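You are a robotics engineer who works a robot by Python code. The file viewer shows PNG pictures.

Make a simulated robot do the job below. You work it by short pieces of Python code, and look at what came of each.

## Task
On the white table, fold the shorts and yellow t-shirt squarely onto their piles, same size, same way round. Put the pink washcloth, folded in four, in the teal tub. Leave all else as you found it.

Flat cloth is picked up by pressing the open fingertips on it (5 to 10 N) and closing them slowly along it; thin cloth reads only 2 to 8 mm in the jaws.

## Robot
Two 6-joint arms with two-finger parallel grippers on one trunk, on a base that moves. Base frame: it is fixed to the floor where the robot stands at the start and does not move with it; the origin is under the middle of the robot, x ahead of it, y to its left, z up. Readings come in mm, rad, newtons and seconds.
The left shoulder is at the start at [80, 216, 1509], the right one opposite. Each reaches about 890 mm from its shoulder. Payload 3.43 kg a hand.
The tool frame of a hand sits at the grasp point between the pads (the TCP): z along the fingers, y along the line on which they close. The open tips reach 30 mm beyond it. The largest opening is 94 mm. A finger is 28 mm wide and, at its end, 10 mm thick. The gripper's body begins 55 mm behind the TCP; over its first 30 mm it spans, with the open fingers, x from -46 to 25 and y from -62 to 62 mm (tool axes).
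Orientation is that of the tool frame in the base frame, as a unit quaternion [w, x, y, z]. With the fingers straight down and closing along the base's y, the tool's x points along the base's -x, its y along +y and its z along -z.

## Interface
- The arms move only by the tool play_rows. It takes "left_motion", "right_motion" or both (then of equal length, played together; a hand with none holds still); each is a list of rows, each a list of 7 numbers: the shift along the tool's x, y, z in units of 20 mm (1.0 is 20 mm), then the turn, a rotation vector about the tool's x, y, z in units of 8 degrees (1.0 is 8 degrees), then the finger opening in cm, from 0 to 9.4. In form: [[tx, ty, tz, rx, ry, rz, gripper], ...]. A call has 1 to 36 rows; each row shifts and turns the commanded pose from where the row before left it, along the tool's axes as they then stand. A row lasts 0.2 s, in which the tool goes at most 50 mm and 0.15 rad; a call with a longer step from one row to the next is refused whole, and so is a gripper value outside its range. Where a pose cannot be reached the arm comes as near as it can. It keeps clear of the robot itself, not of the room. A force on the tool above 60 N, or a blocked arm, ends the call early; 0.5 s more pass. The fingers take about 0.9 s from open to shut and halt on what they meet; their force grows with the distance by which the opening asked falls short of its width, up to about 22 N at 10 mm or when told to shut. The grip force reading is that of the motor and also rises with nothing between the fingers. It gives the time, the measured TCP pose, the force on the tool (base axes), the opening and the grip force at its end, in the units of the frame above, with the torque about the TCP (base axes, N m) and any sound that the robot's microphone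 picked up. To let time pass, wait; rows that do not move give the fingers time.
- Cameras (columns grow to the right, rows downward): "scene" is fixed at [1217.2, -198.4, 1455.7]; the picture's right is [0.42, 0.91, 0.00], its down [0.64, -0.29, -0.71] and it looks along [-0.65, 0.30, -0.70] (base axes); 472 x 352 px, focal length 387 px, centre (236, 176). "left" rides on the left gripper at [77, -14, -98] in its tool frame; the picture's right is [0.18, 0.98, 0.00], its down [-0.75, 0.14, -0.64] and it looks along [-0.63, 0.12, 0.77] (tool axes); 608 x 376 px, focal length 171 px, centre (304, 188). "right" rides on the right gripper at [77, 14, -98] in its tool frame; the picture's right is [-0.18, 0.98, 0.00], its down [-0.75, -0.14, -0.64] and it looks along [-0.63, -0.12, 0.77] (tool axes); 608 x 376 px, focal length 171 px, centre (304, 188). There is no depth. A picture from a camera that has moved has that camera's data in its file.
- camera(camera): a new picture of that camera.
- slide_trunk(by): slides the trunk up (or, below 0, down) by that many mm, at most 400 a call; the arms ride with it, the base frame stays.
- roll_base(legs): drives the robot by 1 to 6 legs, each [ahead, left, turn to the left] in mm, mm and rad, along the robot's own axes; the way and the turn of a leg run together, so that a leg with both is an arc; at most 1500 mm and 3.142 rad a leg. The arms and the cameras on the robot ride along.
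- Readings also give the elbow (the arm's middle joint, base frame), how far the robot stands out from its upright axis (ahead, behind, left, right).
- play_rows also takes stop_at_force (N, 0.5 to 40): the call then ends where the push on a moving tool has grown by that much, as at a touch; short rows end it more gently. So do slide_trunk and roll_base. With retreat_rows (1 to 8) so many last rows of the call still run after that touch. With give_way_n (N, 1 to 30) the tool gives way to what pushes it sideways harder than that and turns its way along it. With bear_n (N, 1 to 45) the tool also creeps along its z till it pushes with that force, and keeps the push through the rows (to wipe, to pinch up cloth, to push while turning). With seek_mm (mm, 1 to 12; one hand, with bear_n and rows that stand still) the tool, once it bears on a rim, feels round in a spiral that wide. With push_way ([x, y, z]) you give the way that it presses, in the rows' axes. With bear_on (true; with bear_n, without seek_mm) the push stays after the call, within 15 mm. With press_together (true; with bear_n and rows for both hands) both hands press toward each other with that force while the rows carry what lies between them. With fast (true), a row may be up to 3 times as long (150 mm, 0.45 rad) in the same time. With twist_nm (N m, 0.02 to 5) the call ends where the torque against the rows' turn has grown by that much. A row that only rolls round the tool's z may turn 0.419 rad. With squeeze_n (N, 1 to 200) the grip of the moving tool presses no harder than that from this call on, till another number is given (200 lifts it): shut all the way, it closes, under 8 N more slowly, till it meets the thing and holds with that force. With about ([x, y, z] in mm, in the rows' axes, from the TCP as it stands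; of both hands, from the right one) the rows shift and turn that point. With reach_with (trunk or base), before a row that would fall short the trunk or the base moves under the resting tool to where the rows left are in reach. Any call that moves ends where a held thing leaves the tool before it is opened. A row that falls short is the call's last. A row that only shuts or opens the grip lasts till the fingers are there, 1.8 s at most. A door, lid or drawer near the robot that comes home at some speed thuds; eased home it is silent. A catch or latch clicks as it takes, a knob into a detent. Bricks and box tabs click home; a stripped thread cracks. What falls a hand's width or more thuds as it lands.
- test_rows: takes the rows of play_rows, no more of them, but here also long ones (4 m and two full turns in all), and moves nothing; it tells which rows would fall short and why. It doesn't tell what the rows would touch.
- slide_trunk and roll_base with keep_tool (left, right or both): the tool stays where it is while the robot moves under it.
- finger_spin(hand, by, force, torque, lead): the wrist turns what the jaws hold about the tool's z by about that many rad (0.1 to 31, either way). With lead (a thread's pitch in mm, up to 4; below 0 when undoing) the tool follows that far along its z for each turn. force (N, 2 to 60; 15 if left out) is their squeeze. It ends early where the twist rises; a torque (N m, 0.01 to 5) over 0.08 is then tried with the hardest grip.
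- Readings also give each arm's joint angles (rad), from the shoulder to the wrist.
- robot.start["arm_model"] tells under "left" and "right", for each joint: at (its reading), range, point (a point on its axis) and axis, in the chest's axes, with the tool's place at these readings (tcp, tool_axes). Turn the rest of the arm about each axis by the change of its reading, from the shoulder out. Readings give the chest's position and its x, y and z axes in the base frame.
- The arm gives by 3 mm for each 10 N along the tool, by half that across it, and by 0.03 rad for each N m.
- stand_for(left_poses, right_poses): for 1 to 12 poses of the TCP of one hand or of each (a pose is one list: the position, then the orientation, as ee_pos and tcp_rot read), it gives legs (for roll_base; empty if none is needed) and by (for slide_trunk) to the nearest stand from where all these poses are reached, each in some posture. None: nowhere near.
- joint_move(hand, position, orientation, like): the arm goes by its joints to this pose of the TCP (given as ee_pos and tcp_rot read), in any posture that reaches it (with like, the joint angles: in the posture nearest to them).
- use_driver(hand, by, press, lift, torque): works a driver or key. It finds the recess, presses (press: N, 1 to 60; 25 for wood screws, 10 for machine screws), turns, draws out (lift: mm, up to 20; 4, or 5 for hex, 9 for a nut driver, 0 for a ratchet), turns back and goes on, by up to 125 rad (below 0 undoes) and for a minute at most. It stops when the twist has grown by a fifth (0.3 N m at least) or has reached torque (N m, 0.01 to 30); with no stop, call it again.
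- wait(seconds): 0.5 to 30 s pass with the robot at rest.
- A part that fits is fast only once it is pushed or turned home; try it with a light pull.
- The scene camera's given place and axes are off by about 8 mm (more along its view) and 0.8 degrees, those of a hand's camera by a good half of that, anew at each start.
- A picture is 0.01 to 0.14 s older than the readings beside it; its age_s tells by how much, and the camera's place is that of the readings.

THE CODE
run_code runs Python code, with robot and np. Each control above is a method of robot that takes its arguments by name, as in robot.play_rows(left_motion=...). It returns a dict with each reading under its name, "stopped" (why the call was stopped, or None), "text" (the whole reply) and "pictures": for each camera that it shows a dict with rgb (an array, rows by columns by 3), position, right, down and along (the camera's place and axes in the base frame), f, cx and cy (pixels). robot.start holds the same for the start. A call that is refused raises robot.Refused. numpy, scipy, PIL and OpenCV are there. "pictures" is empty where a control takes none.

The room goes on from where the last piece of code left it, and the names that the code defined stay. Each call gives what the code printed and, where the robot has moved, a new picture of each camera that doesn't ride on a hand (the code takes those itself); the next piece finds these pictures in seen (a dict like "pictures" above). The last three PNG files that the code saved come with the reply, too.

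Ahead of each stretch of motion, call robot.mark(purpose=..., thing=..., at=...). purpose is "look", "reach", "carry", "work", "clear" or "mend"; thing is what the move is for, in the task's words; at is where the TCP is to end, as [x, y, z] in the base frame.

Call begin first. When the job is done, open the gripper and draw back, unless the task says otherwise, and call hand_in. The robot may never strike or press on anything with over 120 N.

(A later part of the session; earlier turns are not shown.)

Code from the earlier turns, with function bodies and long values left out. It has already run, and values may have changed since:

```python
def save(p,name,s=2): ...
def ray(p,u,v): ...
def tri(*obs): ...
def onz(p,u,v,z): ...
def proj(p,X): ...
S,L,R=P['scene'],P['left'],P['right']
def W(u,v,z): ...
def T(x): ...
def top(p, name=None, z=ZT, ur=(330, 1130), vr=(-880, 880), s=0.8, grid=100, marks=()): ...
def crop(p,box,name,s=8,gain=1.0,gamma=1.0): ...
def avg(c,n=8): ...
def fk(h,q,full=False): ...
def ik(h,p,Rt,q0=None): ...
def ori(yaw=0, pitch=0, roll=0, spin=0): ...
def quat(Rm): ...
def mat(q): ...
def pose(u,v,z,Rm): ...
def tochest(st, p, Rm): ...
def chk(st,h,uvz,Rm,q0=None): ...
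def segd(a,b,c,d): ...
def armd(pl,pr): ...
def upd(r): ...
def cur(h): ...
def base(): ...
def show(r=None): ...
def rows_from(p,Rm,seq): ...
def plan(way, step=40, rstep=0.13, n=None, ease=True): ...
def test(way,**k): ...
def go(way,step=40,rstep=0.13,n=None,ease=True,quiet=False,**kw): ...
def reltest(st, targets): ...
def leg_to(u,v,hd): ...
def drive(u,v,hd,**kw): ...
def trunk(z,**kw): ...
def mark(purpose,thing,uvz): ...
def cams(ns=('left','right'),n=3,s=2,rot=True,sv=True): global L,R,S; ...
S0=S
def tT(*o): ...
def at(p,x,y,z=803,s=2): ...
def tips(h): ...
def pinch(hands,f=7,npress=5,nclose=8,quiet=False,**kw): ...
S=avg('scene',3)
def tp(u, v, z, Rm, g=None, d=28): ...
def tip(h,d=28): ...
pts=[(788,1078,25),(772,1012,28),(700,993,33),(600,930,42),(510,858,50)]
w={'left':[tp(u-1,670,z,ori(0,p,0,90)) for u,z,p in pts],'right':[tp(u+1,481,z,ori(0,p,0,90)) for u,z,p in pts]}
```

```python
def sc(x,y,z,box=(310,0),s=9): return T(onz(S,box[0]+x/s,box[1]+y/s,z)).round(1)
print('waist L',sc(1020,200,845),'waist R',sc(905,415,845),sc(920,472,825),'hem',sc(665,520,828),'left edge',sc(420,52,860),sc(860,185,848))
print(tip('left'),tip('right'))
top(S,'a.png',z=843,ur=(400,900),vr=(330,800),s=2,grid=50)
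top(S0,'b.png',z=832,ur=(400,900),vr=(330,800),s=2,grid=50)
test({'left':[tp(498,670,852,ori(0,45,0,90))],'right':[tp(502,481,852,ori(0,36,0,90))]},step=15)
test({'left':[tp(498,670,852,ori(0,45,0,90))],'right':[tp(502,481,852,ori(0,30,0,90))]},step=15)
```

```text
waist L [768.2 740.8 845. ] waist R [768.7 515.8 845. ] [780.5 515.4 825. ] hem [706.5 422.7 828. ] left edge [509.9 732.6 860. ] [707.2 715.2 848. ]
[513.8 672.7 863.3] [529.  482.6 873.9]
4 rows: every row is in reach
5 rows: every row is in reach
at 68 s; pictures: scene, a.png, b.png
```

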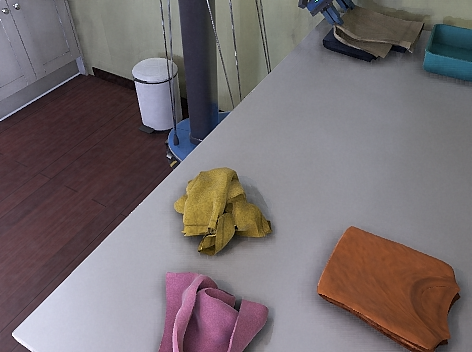

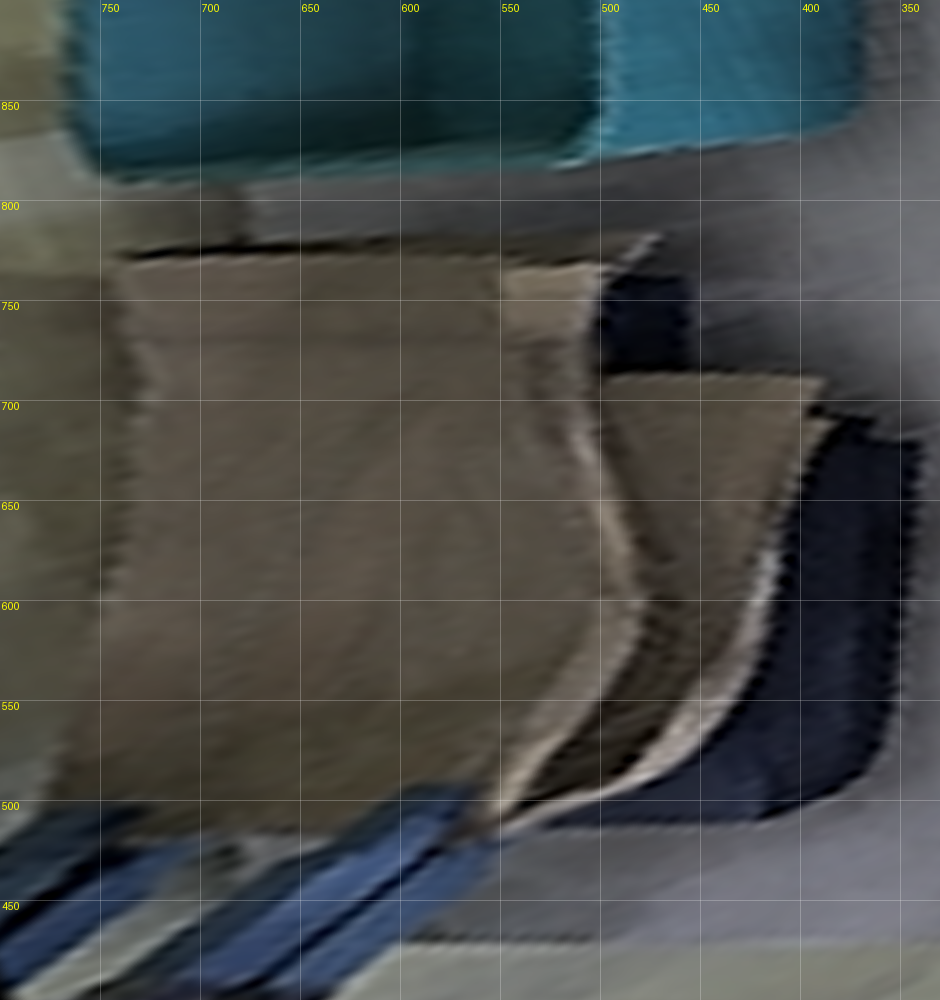

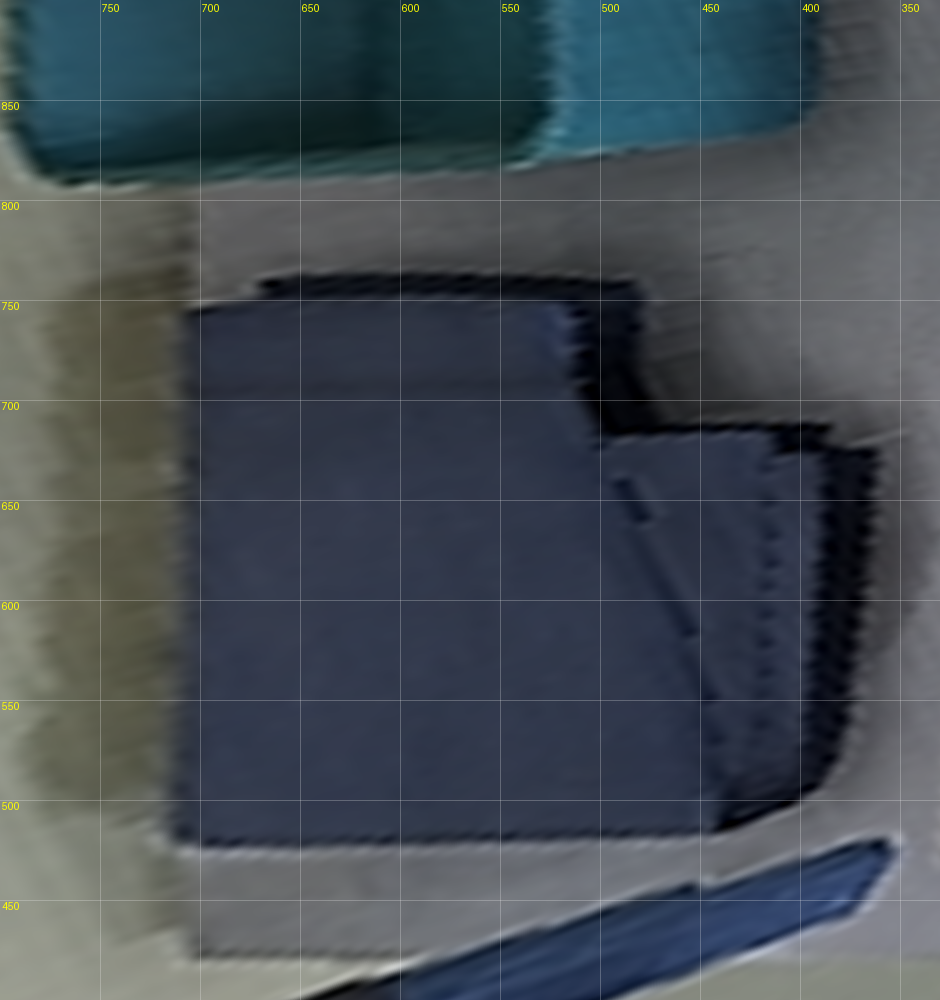

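```python
def gosafe(way,step=40,rstep=0.13,n=None,ease=True,quiet=False,**kw):
    o=plan(way,step,rstep,n,ease);N=len(list(o.values())[0])
    if N>36:
        # test a thinned copy of the path
        o=plan(way,200,1,n=34,ease=False) if False else {a:b[:36] for a,b in o.items()}
    t=robot.test_rows(**o)['text']
    if 'every row is in reach' not in t: raise RuntimeError('NOT PLAYED: '+t)
    return go(way,step,rstep,n,ease,quiet,**kw)
gosafe({'left':[tp(495,668,852,ori(0,45,0,90))],'right':[tp(500,479,852,ori(0,35,0,90))]},step=10)
cams(('scene','left','right'))
top(S,'scene.png',z=843,ur=(400,900),vr=(330,800),s=2,grid=50);
```

```text
> left joints allow a turn about the tool's z of: [3.84, -2.094]
  > right joints allow a turn about the tool's z of: [3.142, -2.793]
left [475.3 667.6 871.5] zdir [ 0.71  0.   -0.71] ydir [-0.71 -0.   -0.71] F [-1.   2.  -0.8] w 10.8 gf 16.1 q [ 0.16 -0.43  0.    1.67  0.48 -0.54  0.9 ]
right [484.1 479.9 875. ] zdir [ 0.57 -0.   -0.82] ydir [-0.82  0.   -0.57] F [ 1.8 -0.4 -1.1] w 7.6 gf 10.6 q [-1.01 -0.07  0.    1.47 -0.61 -1.21 -0.2 ]
base [ 132.2  382.3   10.8 1499.7] t 69.7
at 70 s; pictures: scene, left.png, right.png, scene.png
```

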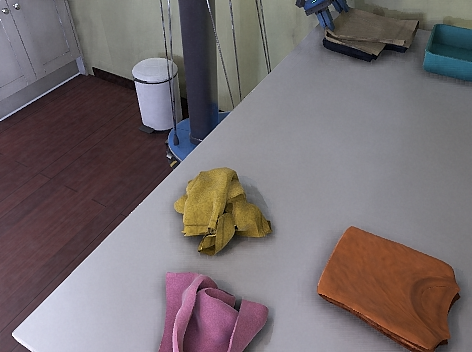

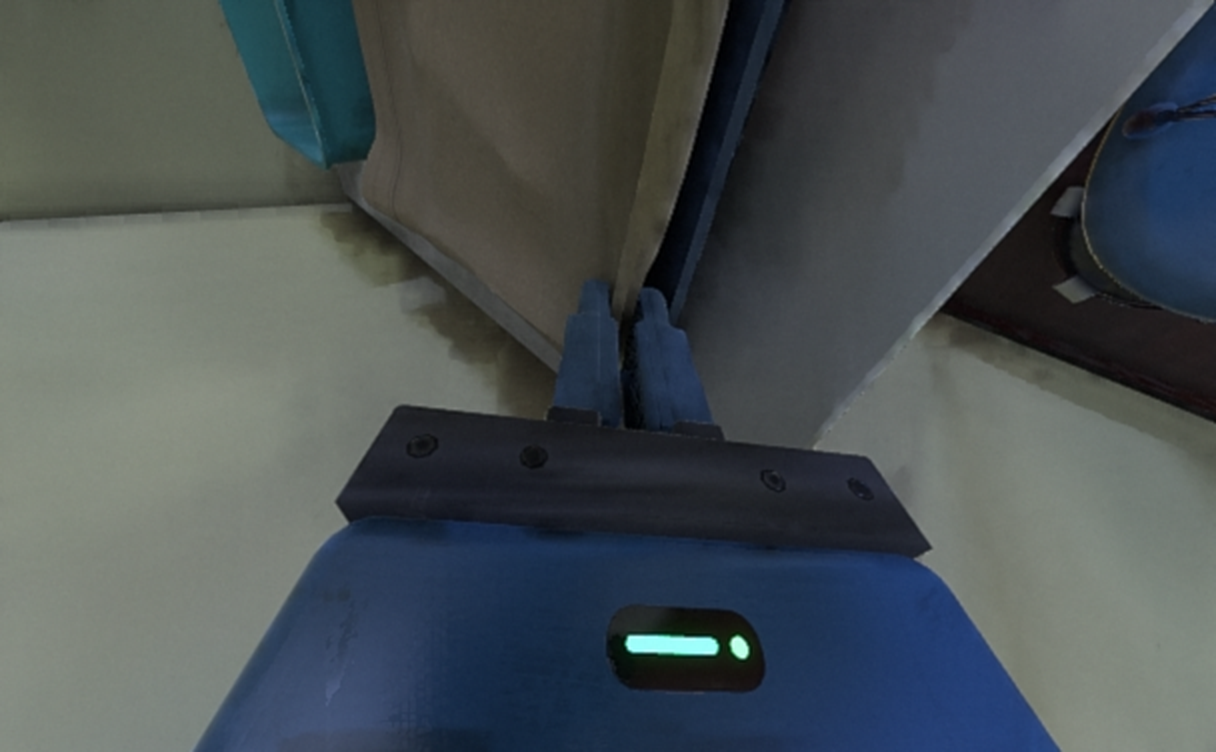

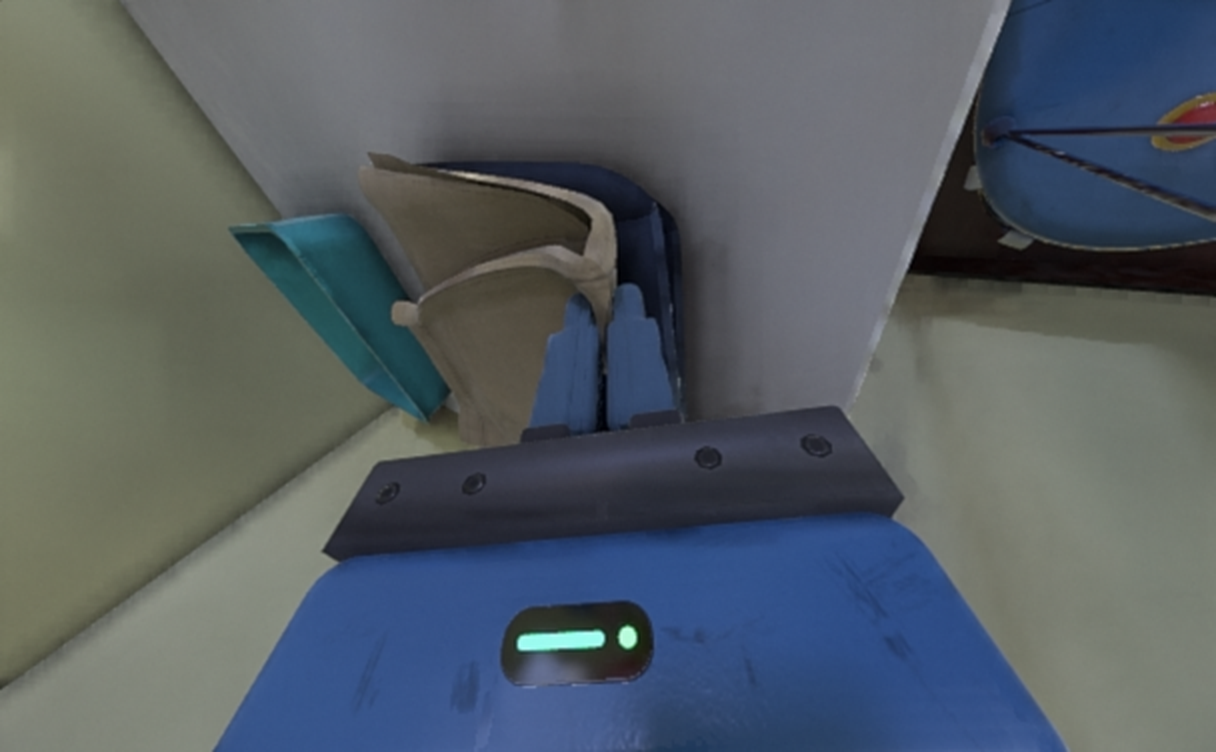

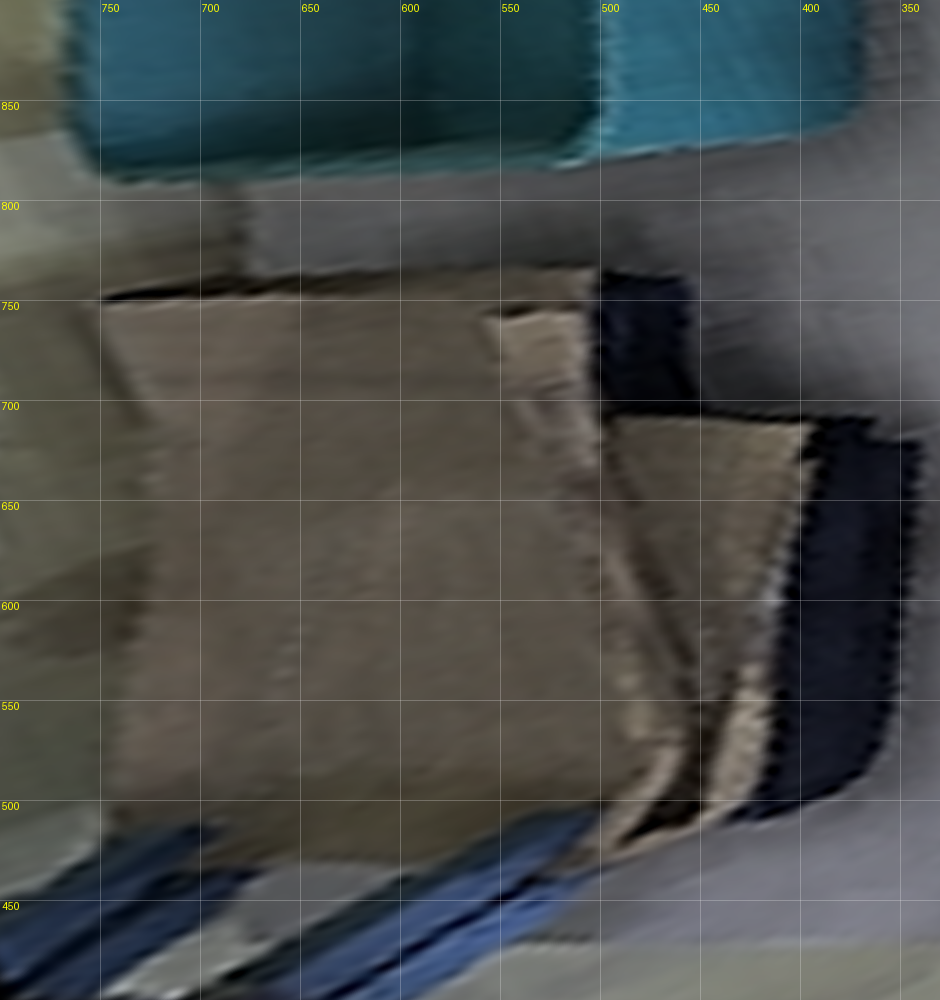

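```python
mark('clear','shorts',(470,575,970))
w={'left':[tp(494,668,855,ori(0,45,0,90),3.0),tp(490,668,858,ori(0,45,0,90),3.4)],'right':[tp(499,479,854,ori(0,35,0,90),3.0),tp(496,479,857,ori(0,34,0,90),3.4)]}
gosafe(w,n=4,ease=False,quiet=True)
w={'left':[tp(462,664,885,ori(0,40,0,90),3.5),tp(455,640,970,ori(0,20,0,70),4)],'right':[tp(470,465,885,ori(0,26,0,90),3.5),tp(470,400,970,ori(0,15,0,70),4)]}
gosafe(w,step=30)
cams(('scene','left','right'))
top(S,'scene.png',z=845,ur=(400,900),vr=(330,800),s=2,grid=50);
```

```text
> left joints allow a turn about the tool's z of: [4.014, -1.92]
  > right joints allow a turn about the tool's z of: [3.316, -2.618]
left [443.6 640.5 996.1] zdir [ 0.35  0.   -0.94] ydir [-0.88  0.34 -0.33] F [-0.1  1.3  0.8] w 39.2 gf 0.1 q [-0.04 -0.42  0.    2.21  0.05 -1.44  1.07]
right [462.6 399.6 996.7] zdir [ 0.26 -0.   -0.97] ydir [-0.91  0.34 -0.24] F [-0.8 -0.5 -2. ] w 38.4 gf 0.1 q [-0.74 -0.23  0.    2.1  -0.21 -1.7  -0.34]
base [ 131.6  382.2   10.8 1499.7] t 73.9
at 74 s; pictures: scene, left.png, right.png, scene.png
```

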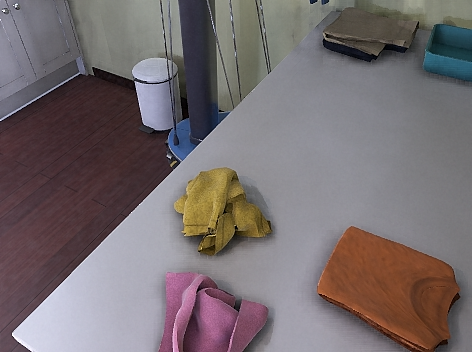

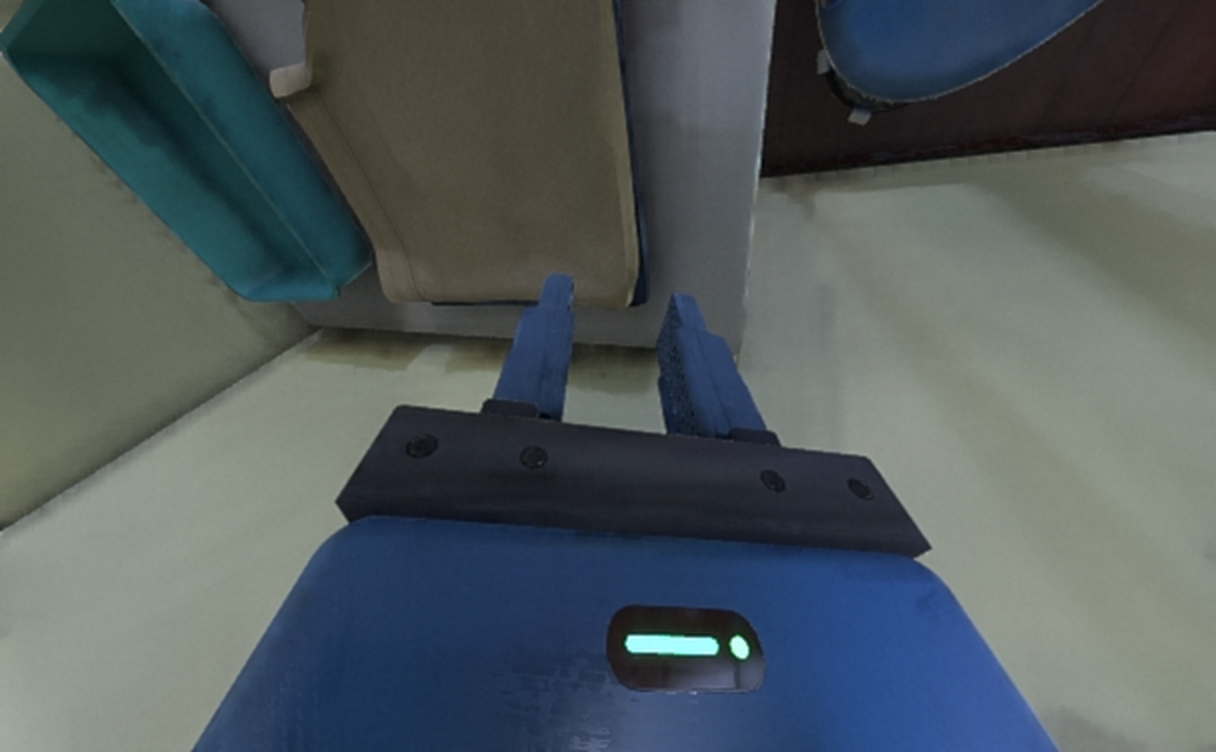

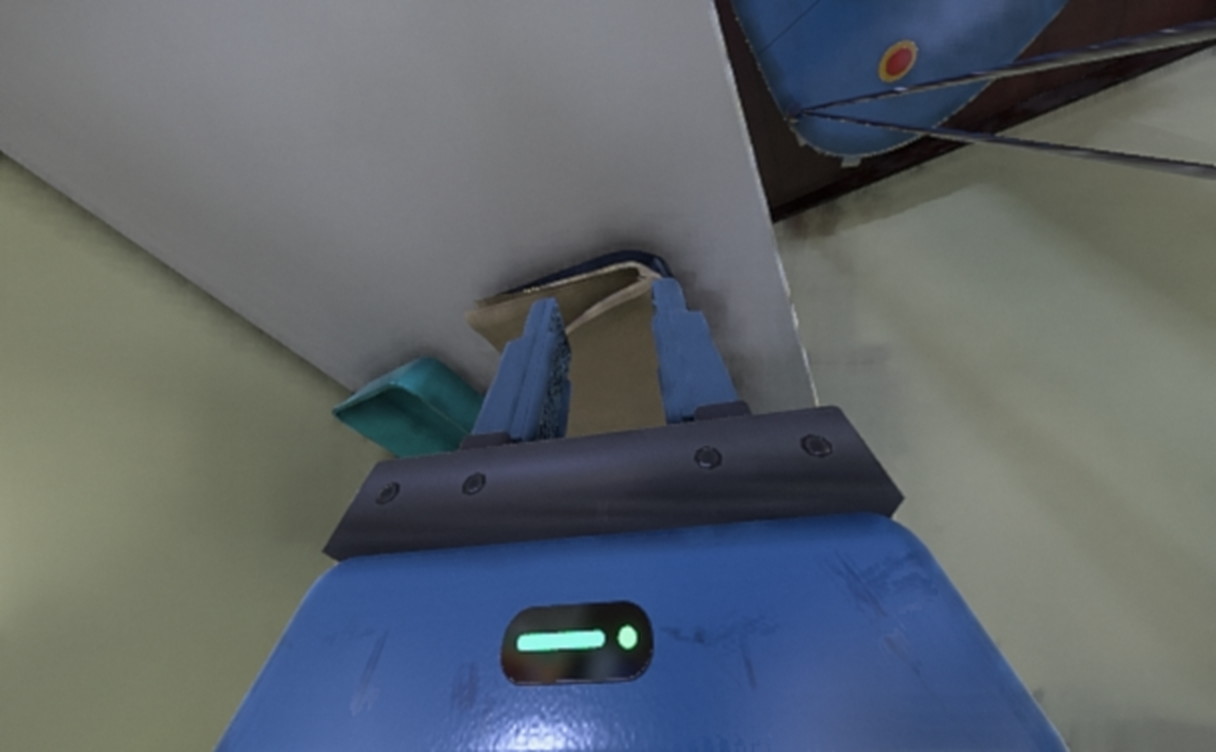

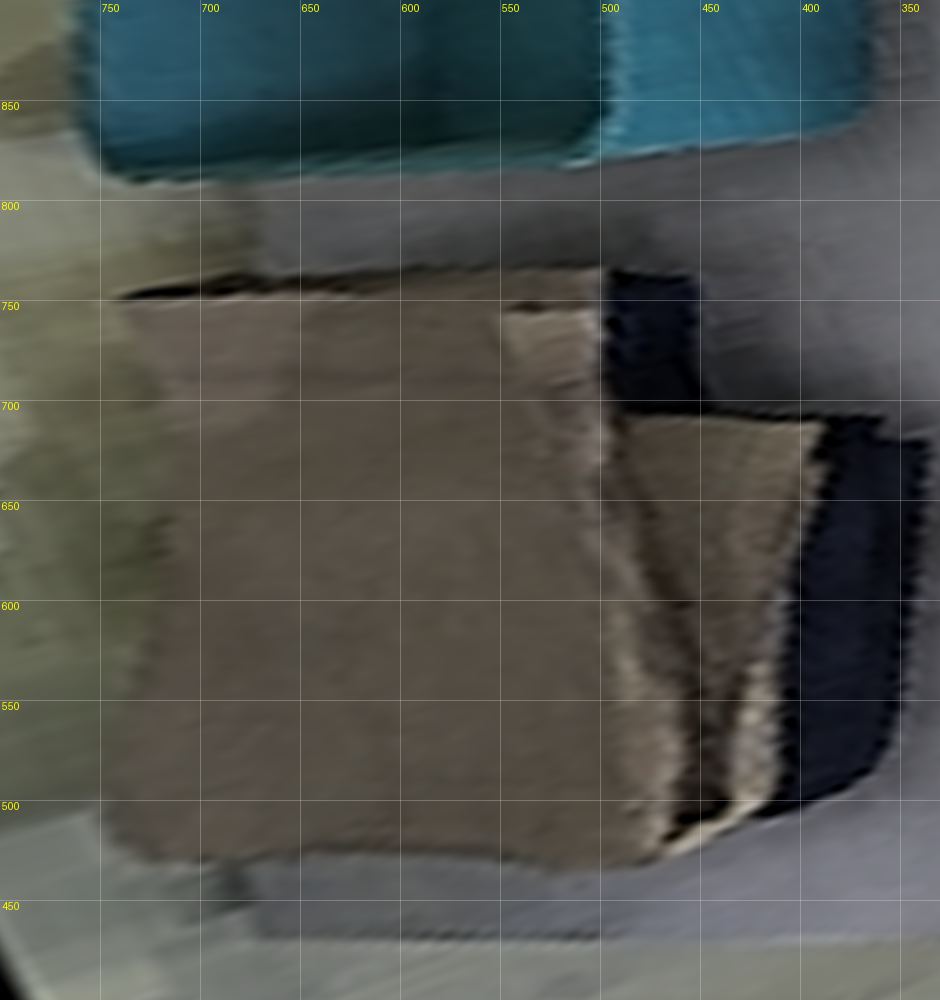

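```python
mark('reach','yellow t-shirt',(560,-400,1010))
drive(130,-370,0)
gosafe({'left':[((560,-300,1010),ori(0),5)],'right':[((560,-490,1010),ori(0),5)]})
cams(('scene','left','right'),n=6,sv=False)
crop(L,(100,0,440,220),'a.png',4,1.2)
crop(R,(200,0,540,220),'b.png',4,1.2)
crop(S,(160,155,290,270),'c.png',8,1.2)
```

```text
left [ 482.6 -167.3  995.6] zdir [ 0.34 -0.06 -0.94] ydir [-0.8   0.5  -0.33] F [ 0.5 -0.2 -1.4] w 39.2 gf 0.1 q [-0.04 -0.42  0.    2.21  0.05 -1.44  1.07]
right [ 456.9 -407.1  996.7] zdir [ 0.25 -0.05 -0.97] ydir [-0.83  0.5  -0.24] F [ 1.4  0.  -0.7] w 38.4 gf 0.0 q [-0.74 -0.23  0.    2.1  -0.21 -1.7  -0.33]
base [ 1.2840e+02 -3.6300e+02  2.0000e-01  1.4997e+03] t 79.1
  > left joints allow a turn about the tool's z of: [3.316, -2.443]
  > right joints allow a turn about the tool's z of: [2.618, -3.142]
left [ 559.1 -300.2 1009.7] zdir [ 0.  0. -1.] ydir [-0.  1.  0.] F [-0.4  0.   0.2] w 50.4 gf 0.1 q [-0.41  0.09  0.    1.82 -0.   -1.92  0.41]
right [ 559.8 -490.4 1009.5] zdir [ 0. -0. -1.] ydir [-0.  1. -0.] F [ 0.   0.4 -1.3] w 48.8 gf 0.1 q [-0.25  0.04  0.    1.89 -0.   -1.92  0.25]
base [ 1.2860e+02 -3.6490e+02  2.0000e-01  1.4997e+03] t 82.7
at 83 s; pictures: scene, a.png, b.png, c.png
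```

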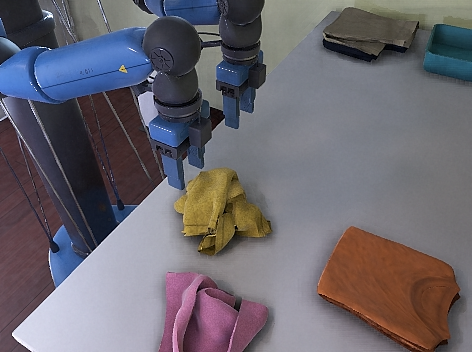

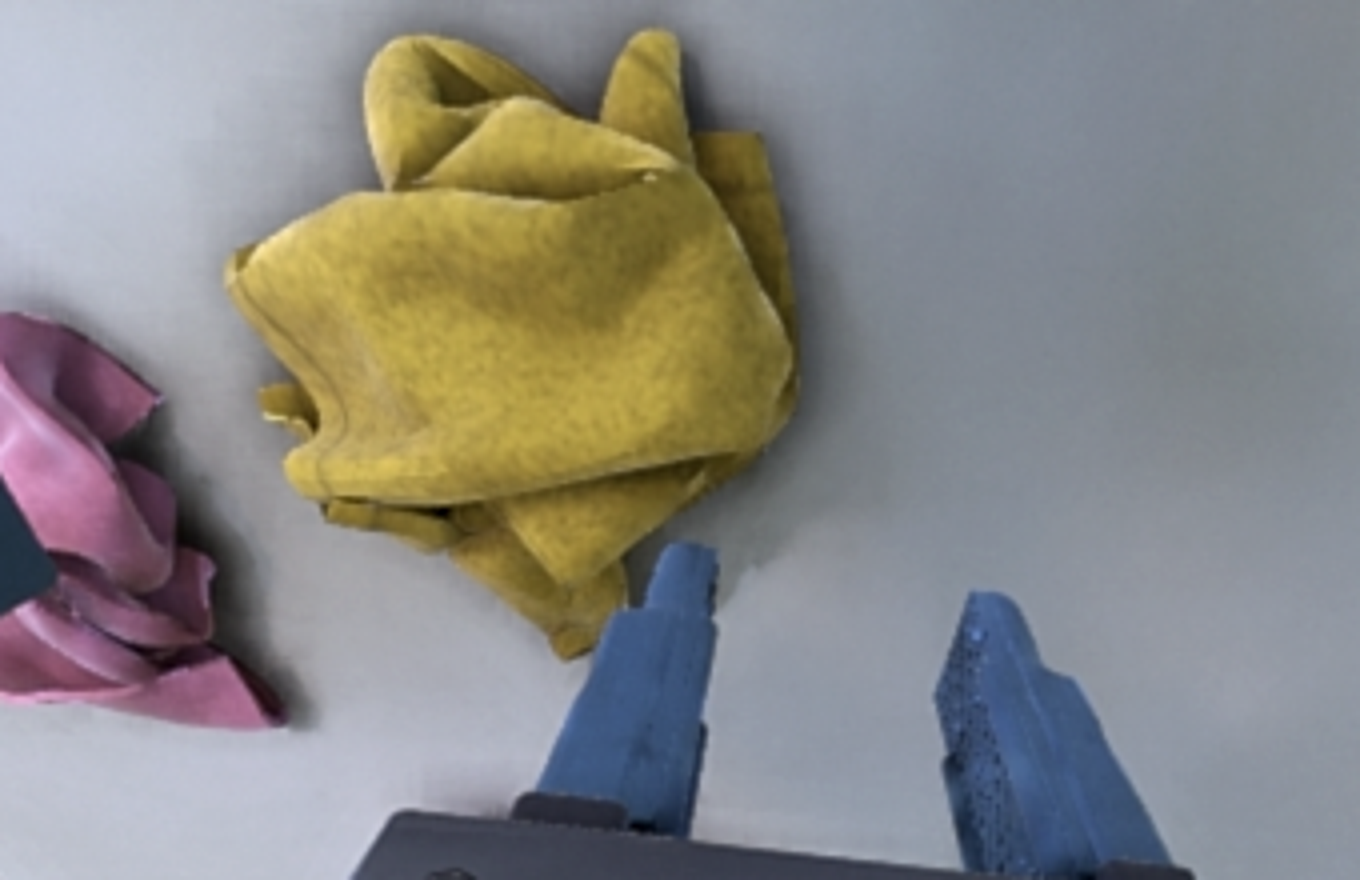

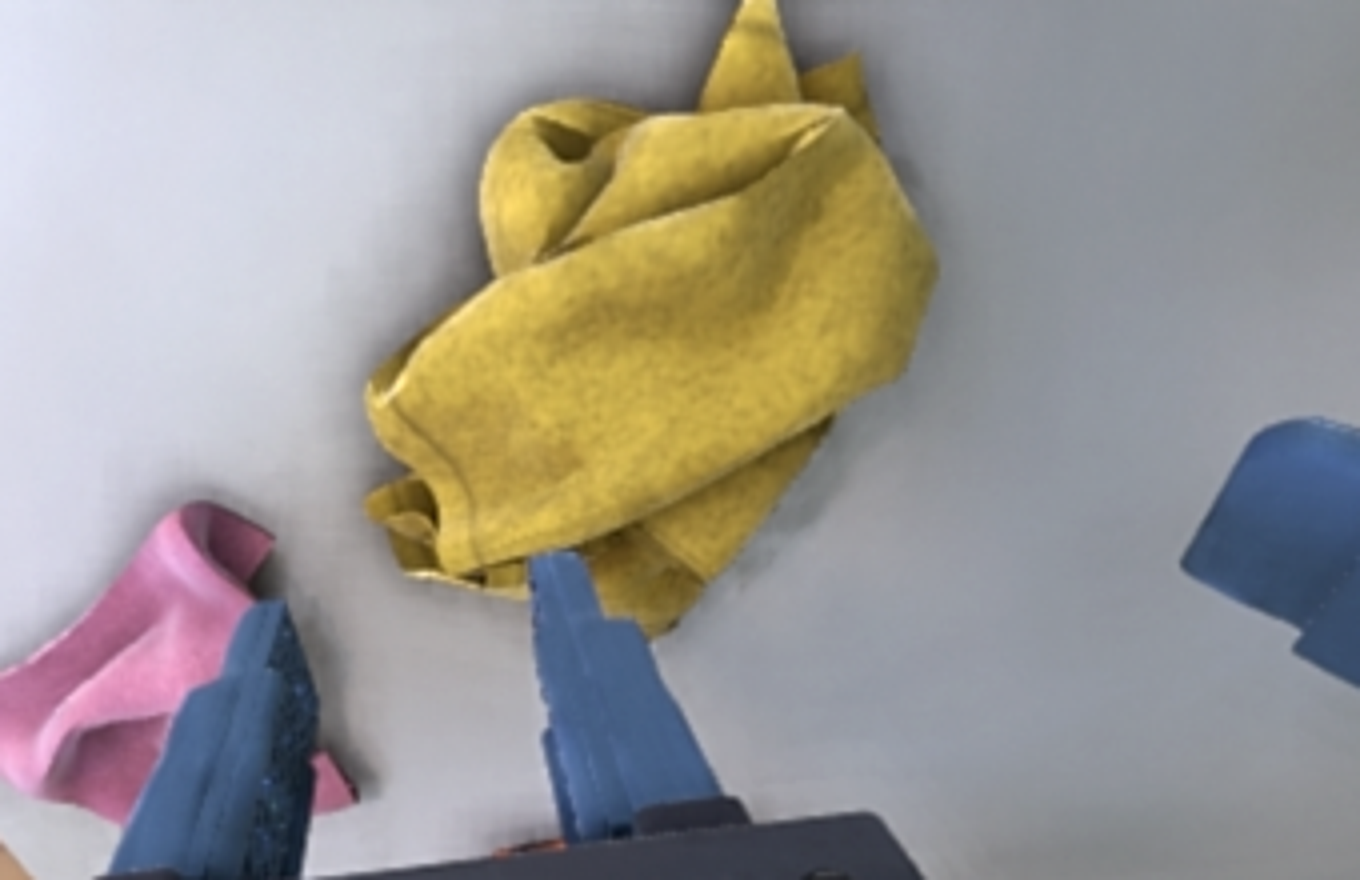

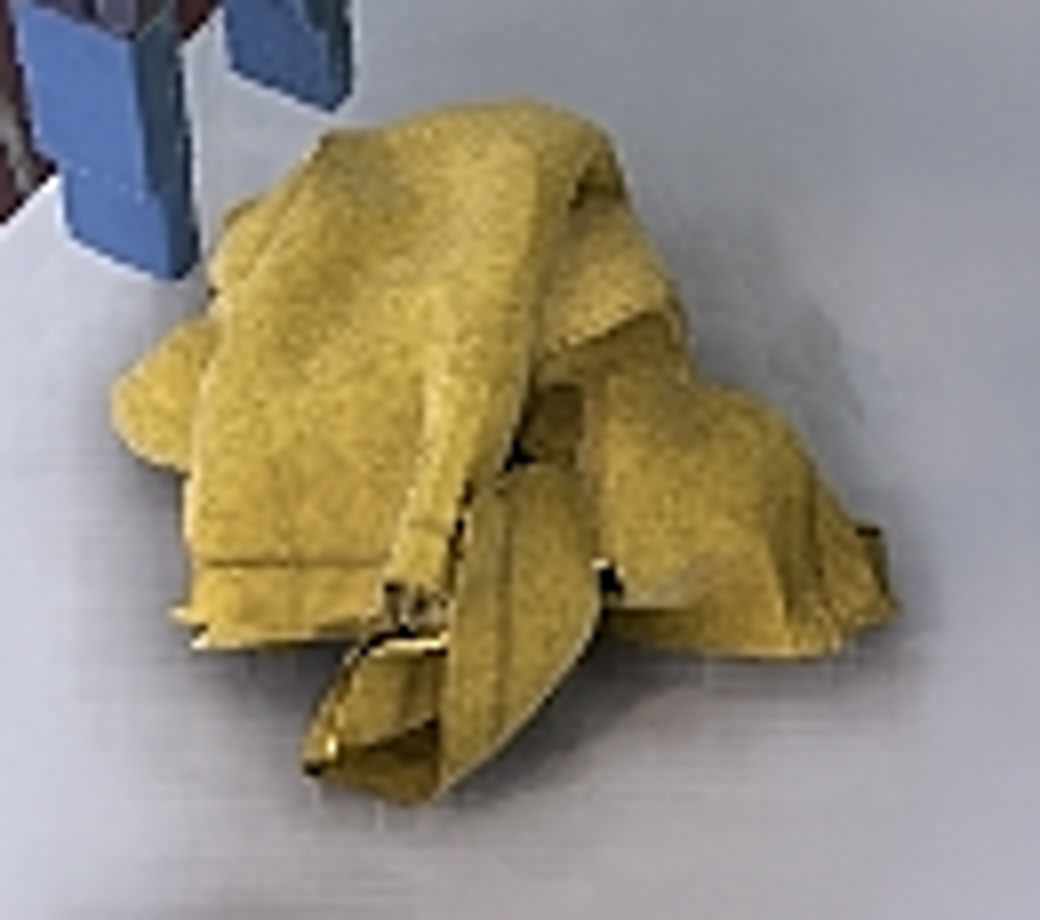

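```python
lc=lambda x,y:(L,100+x/4,y/4);rc=lambda x,y:(R,200+x/4,y/4);scc=lambda x,y:(S,160+x/8,155+y/8)
print('A',tT(lc(228,275),rc(370,400),scc(195,640)),tT(lc(228,275),rc(370,400)))
print('B',tT(lc(262,395),rc(365,505),scc(310,765)),tT(lc(262,395),rc(365,505)))
print('mid',tT(lc(290,470),rc(445,570),scc(410,590)))
print('loop far',tT(lc(325,515),rc(405,575),scc(445,790)),tT(lc(325,515),rc(405,575)))
print('sleeve?',tT(lc(762,133),rc(860,55)),tT(lc(655,30),rc(762,0)))
print('collar?',tT(lc(570,655),scc(890,600)))
print('top',tT(lc(650,178),rc(820,128)))
crop(L,(140,40,240,150),'a.png',9,1.3)
crop(R,(275,75,365,165),'b.png',10,1.2)
crop(S,(175,205,245,262),'c.png',15,1.4)
```

```text
A (array([ 544.4, -506.8,  818.6]), [2.4, 2.9, 1.2]) (array([ 542.3, -503.7,  826.7]), [1.5, 1.5])
B (array([ 586.9, -517.9,  806.6]), [1.4, 1.2, 0.5]) (array([ 586.6, -517.4,  807.7]), [1.3, 1.3])
mid (array([ 599.3, -486.7,  850.8]), [1.6, 2.3, 0.9])
loop far (array([ 624.8, -506.5,  809.7]), [8.7, 4.5, 4.9]) (array([ 628.9, -506.5,  805.2]), [6.3, 6.3])
sleeve? (array([ 476.6, -333.6,  803.9]), [1.4, 1.4]) (array([ 459.6, -367.7,  810.7]), [1.0, 1.0])
collar? (array([ 689.6, -402.3,  808.4]), [1.2, 1.2])
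top (array([ 491.8, -361.7,  847.2]), [0.1, 0.1])
at 83 s; pictures: a.png, b.png, c.png
```

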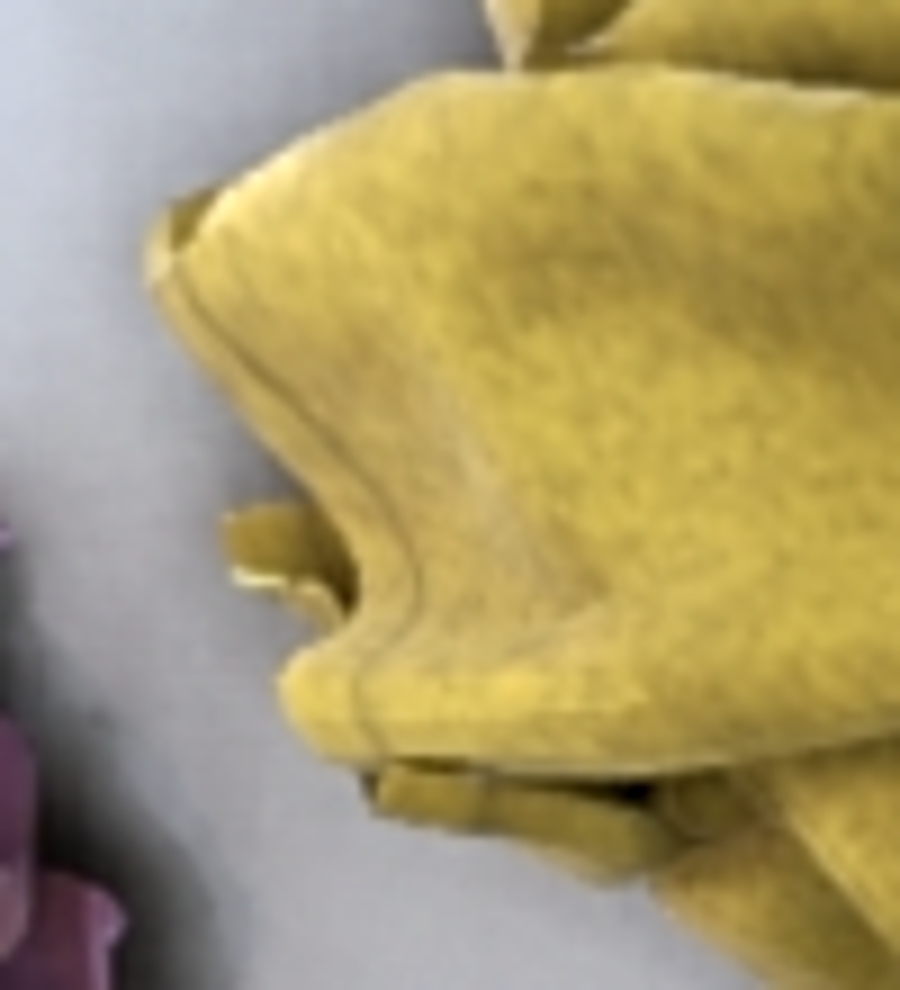

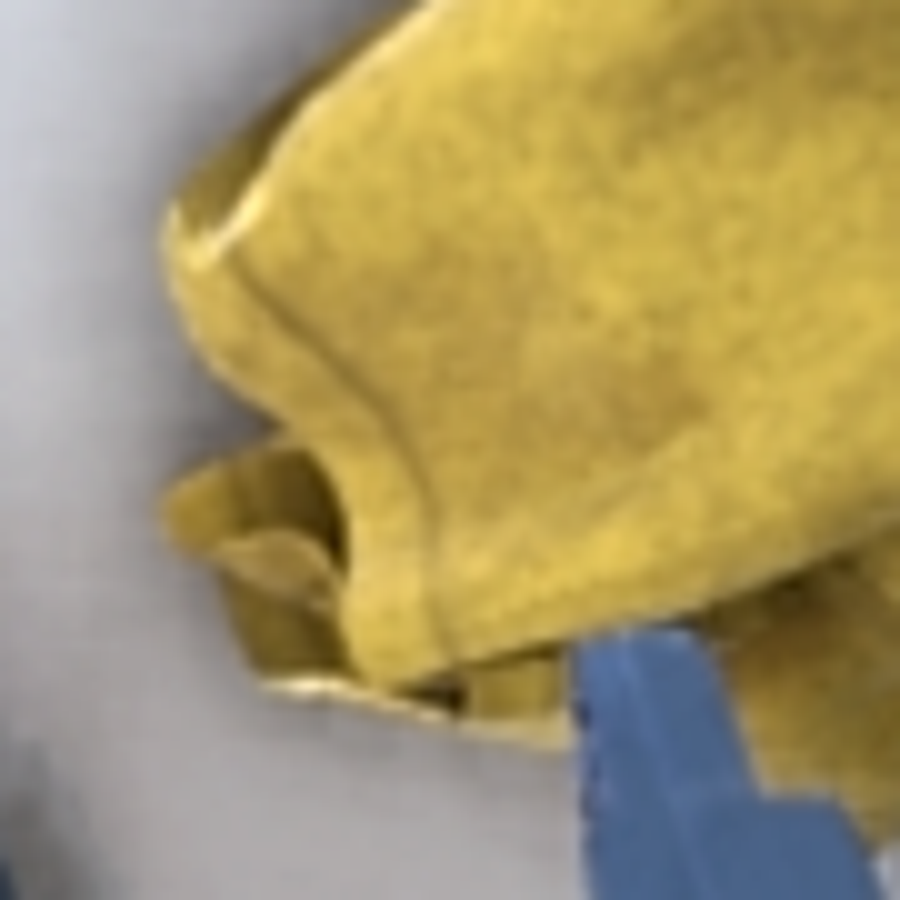

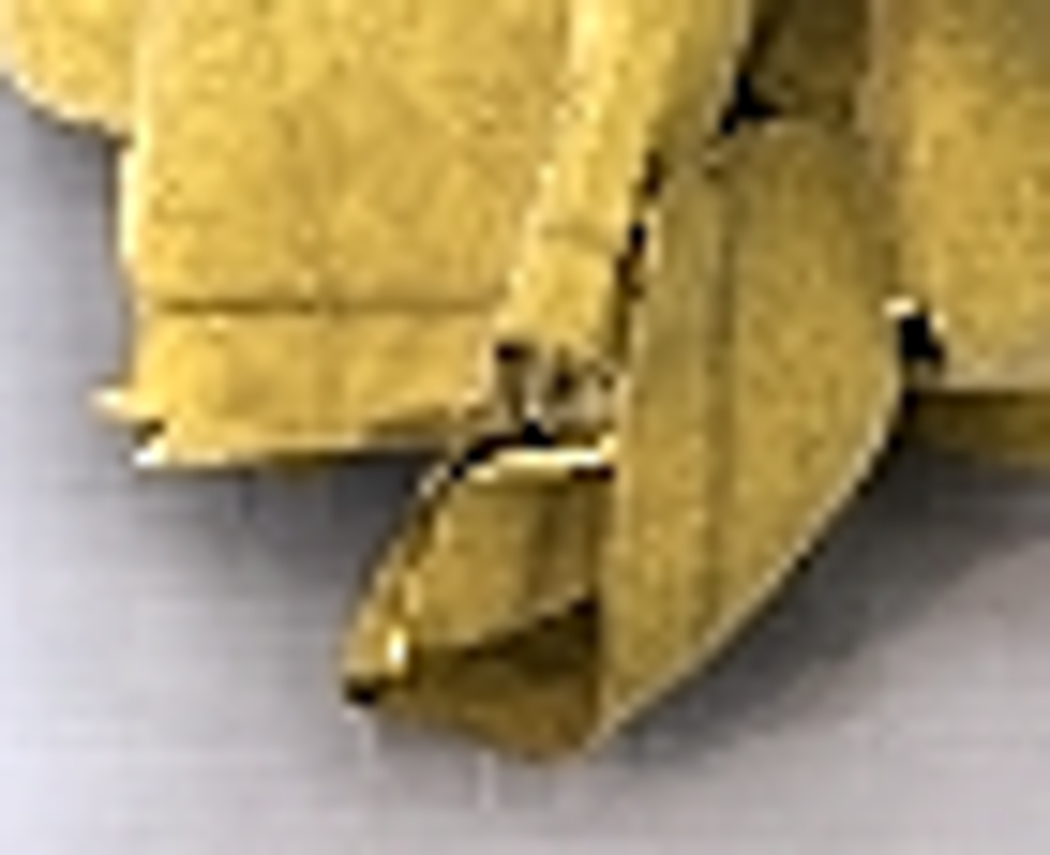

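```python
mark('reach','yellow t-shirt',(552,-492,835))
gosafe({'right':[((551,-493,890),ori(20),4.4)]},step=30)
cams(('right',),n=4,sv=False)
crop(R,(200,20,420,200),'a.png',5,1.2)
top(R,'b.png',z=825,ur=(450,680),vr=(-600,-380),s=4,grid=20,marks=tips('right'));
```

```text
> right joints allow a turn about the tool's z of: [2.967, -2.793]
left [ 559.1 -300.2 1009.8] zdir [ 0.  0. -1.] ydir [-0.  1.  0.] F [-0.5  0.2  0.3] w 50.4 gf 0.0 q [-0.41  0.09  0.    1.82 -0.   -1.92  0.41]
right [ 551.1 -492.6  889.9] zdir [-0.  0. -1.] ydir [-0.34  0.94  0.  ] F [ 0.9 -0.   0.5] w 43.2 gf 0.1 q [-0.25  0.    0.    1.56  0.   -1.56 -0.1 ]
base [ 1.2840e+02 -3.6480e+02  2.0000e-01  1.4997e+03] t 84.5
at 85 s; pictures: scene, a.png, b.png
```

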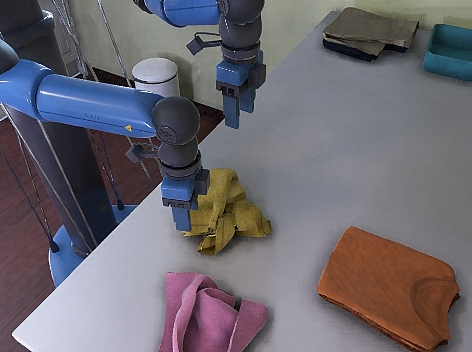

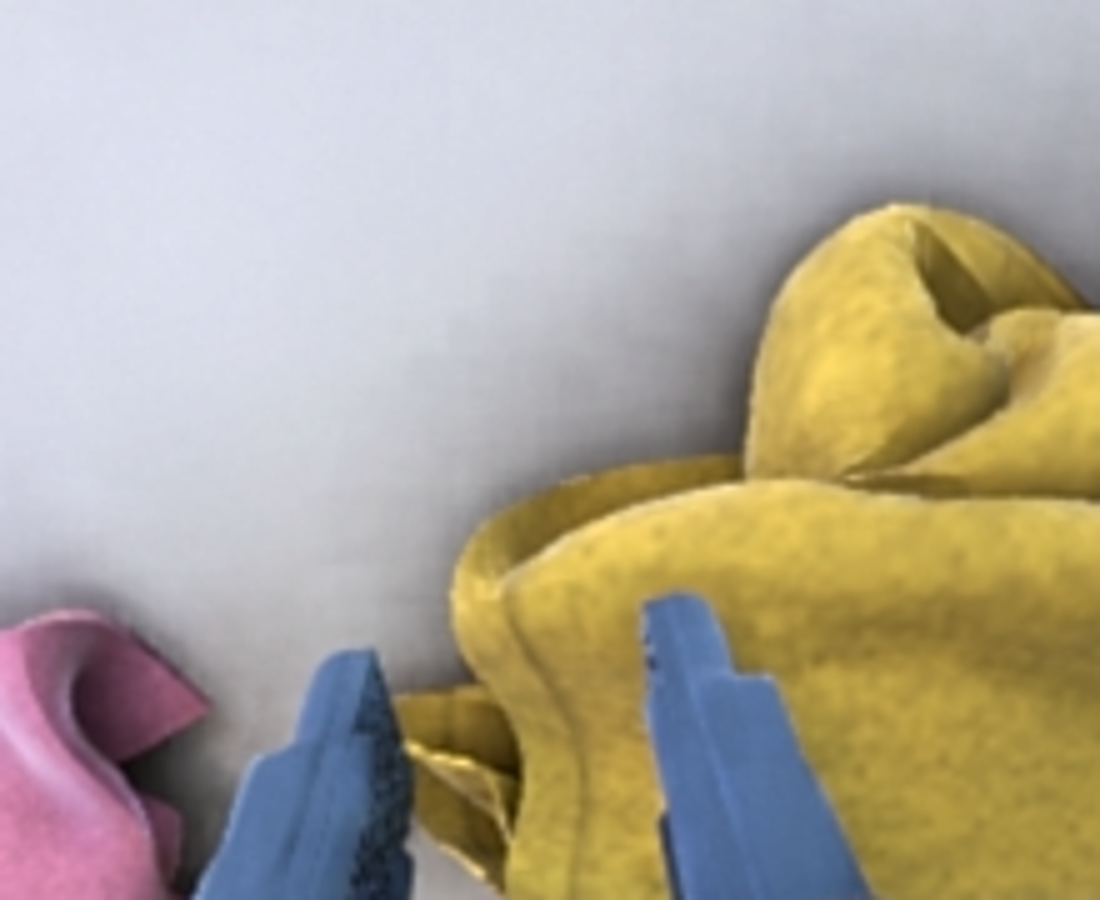

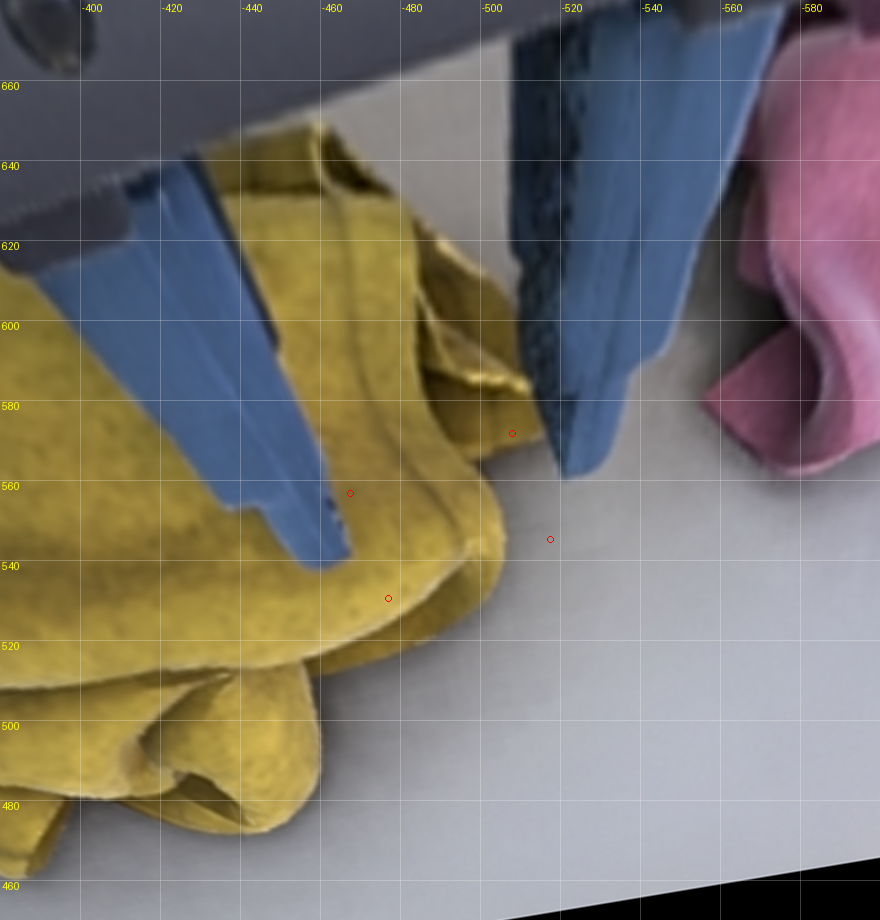

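```python
gosafe({'right':[((542,-493,840),ori(20),4.4)]},step=15,quiet=True)
pinch(['right'],f=6,npress=3,nclose=7)
cams(('right','left'),n=2)
```

```text
> right joints allow a turn about the tool's z of: [2.967, -2.793]
left [ 558.5 -300.1 1010.1] zdir [ 0.  0. -1.] ydir [-0.  1.  0.] F [-0.6  0.2  0.3] w 50.4 gf 0.0 q [-0.41  0.09  0.    1.82 -0.   -1.92  0.41]
right [ 541.9 -492.2  838.4] zdir [ 0.  0. -1.] ydir [-0.34  0.94  0.  ] F [0.7 0.8 4.7] w 6.0 gf 17.5 q [-0.25  0.    0.    1.38  0.   -1.38 -0.09]
base [ 1.2750e+02 -3.6450e+02  2.0000e-01  1.4997e+03] t 89.5
at 90 s; pictures: scene, right.png, left.png
```

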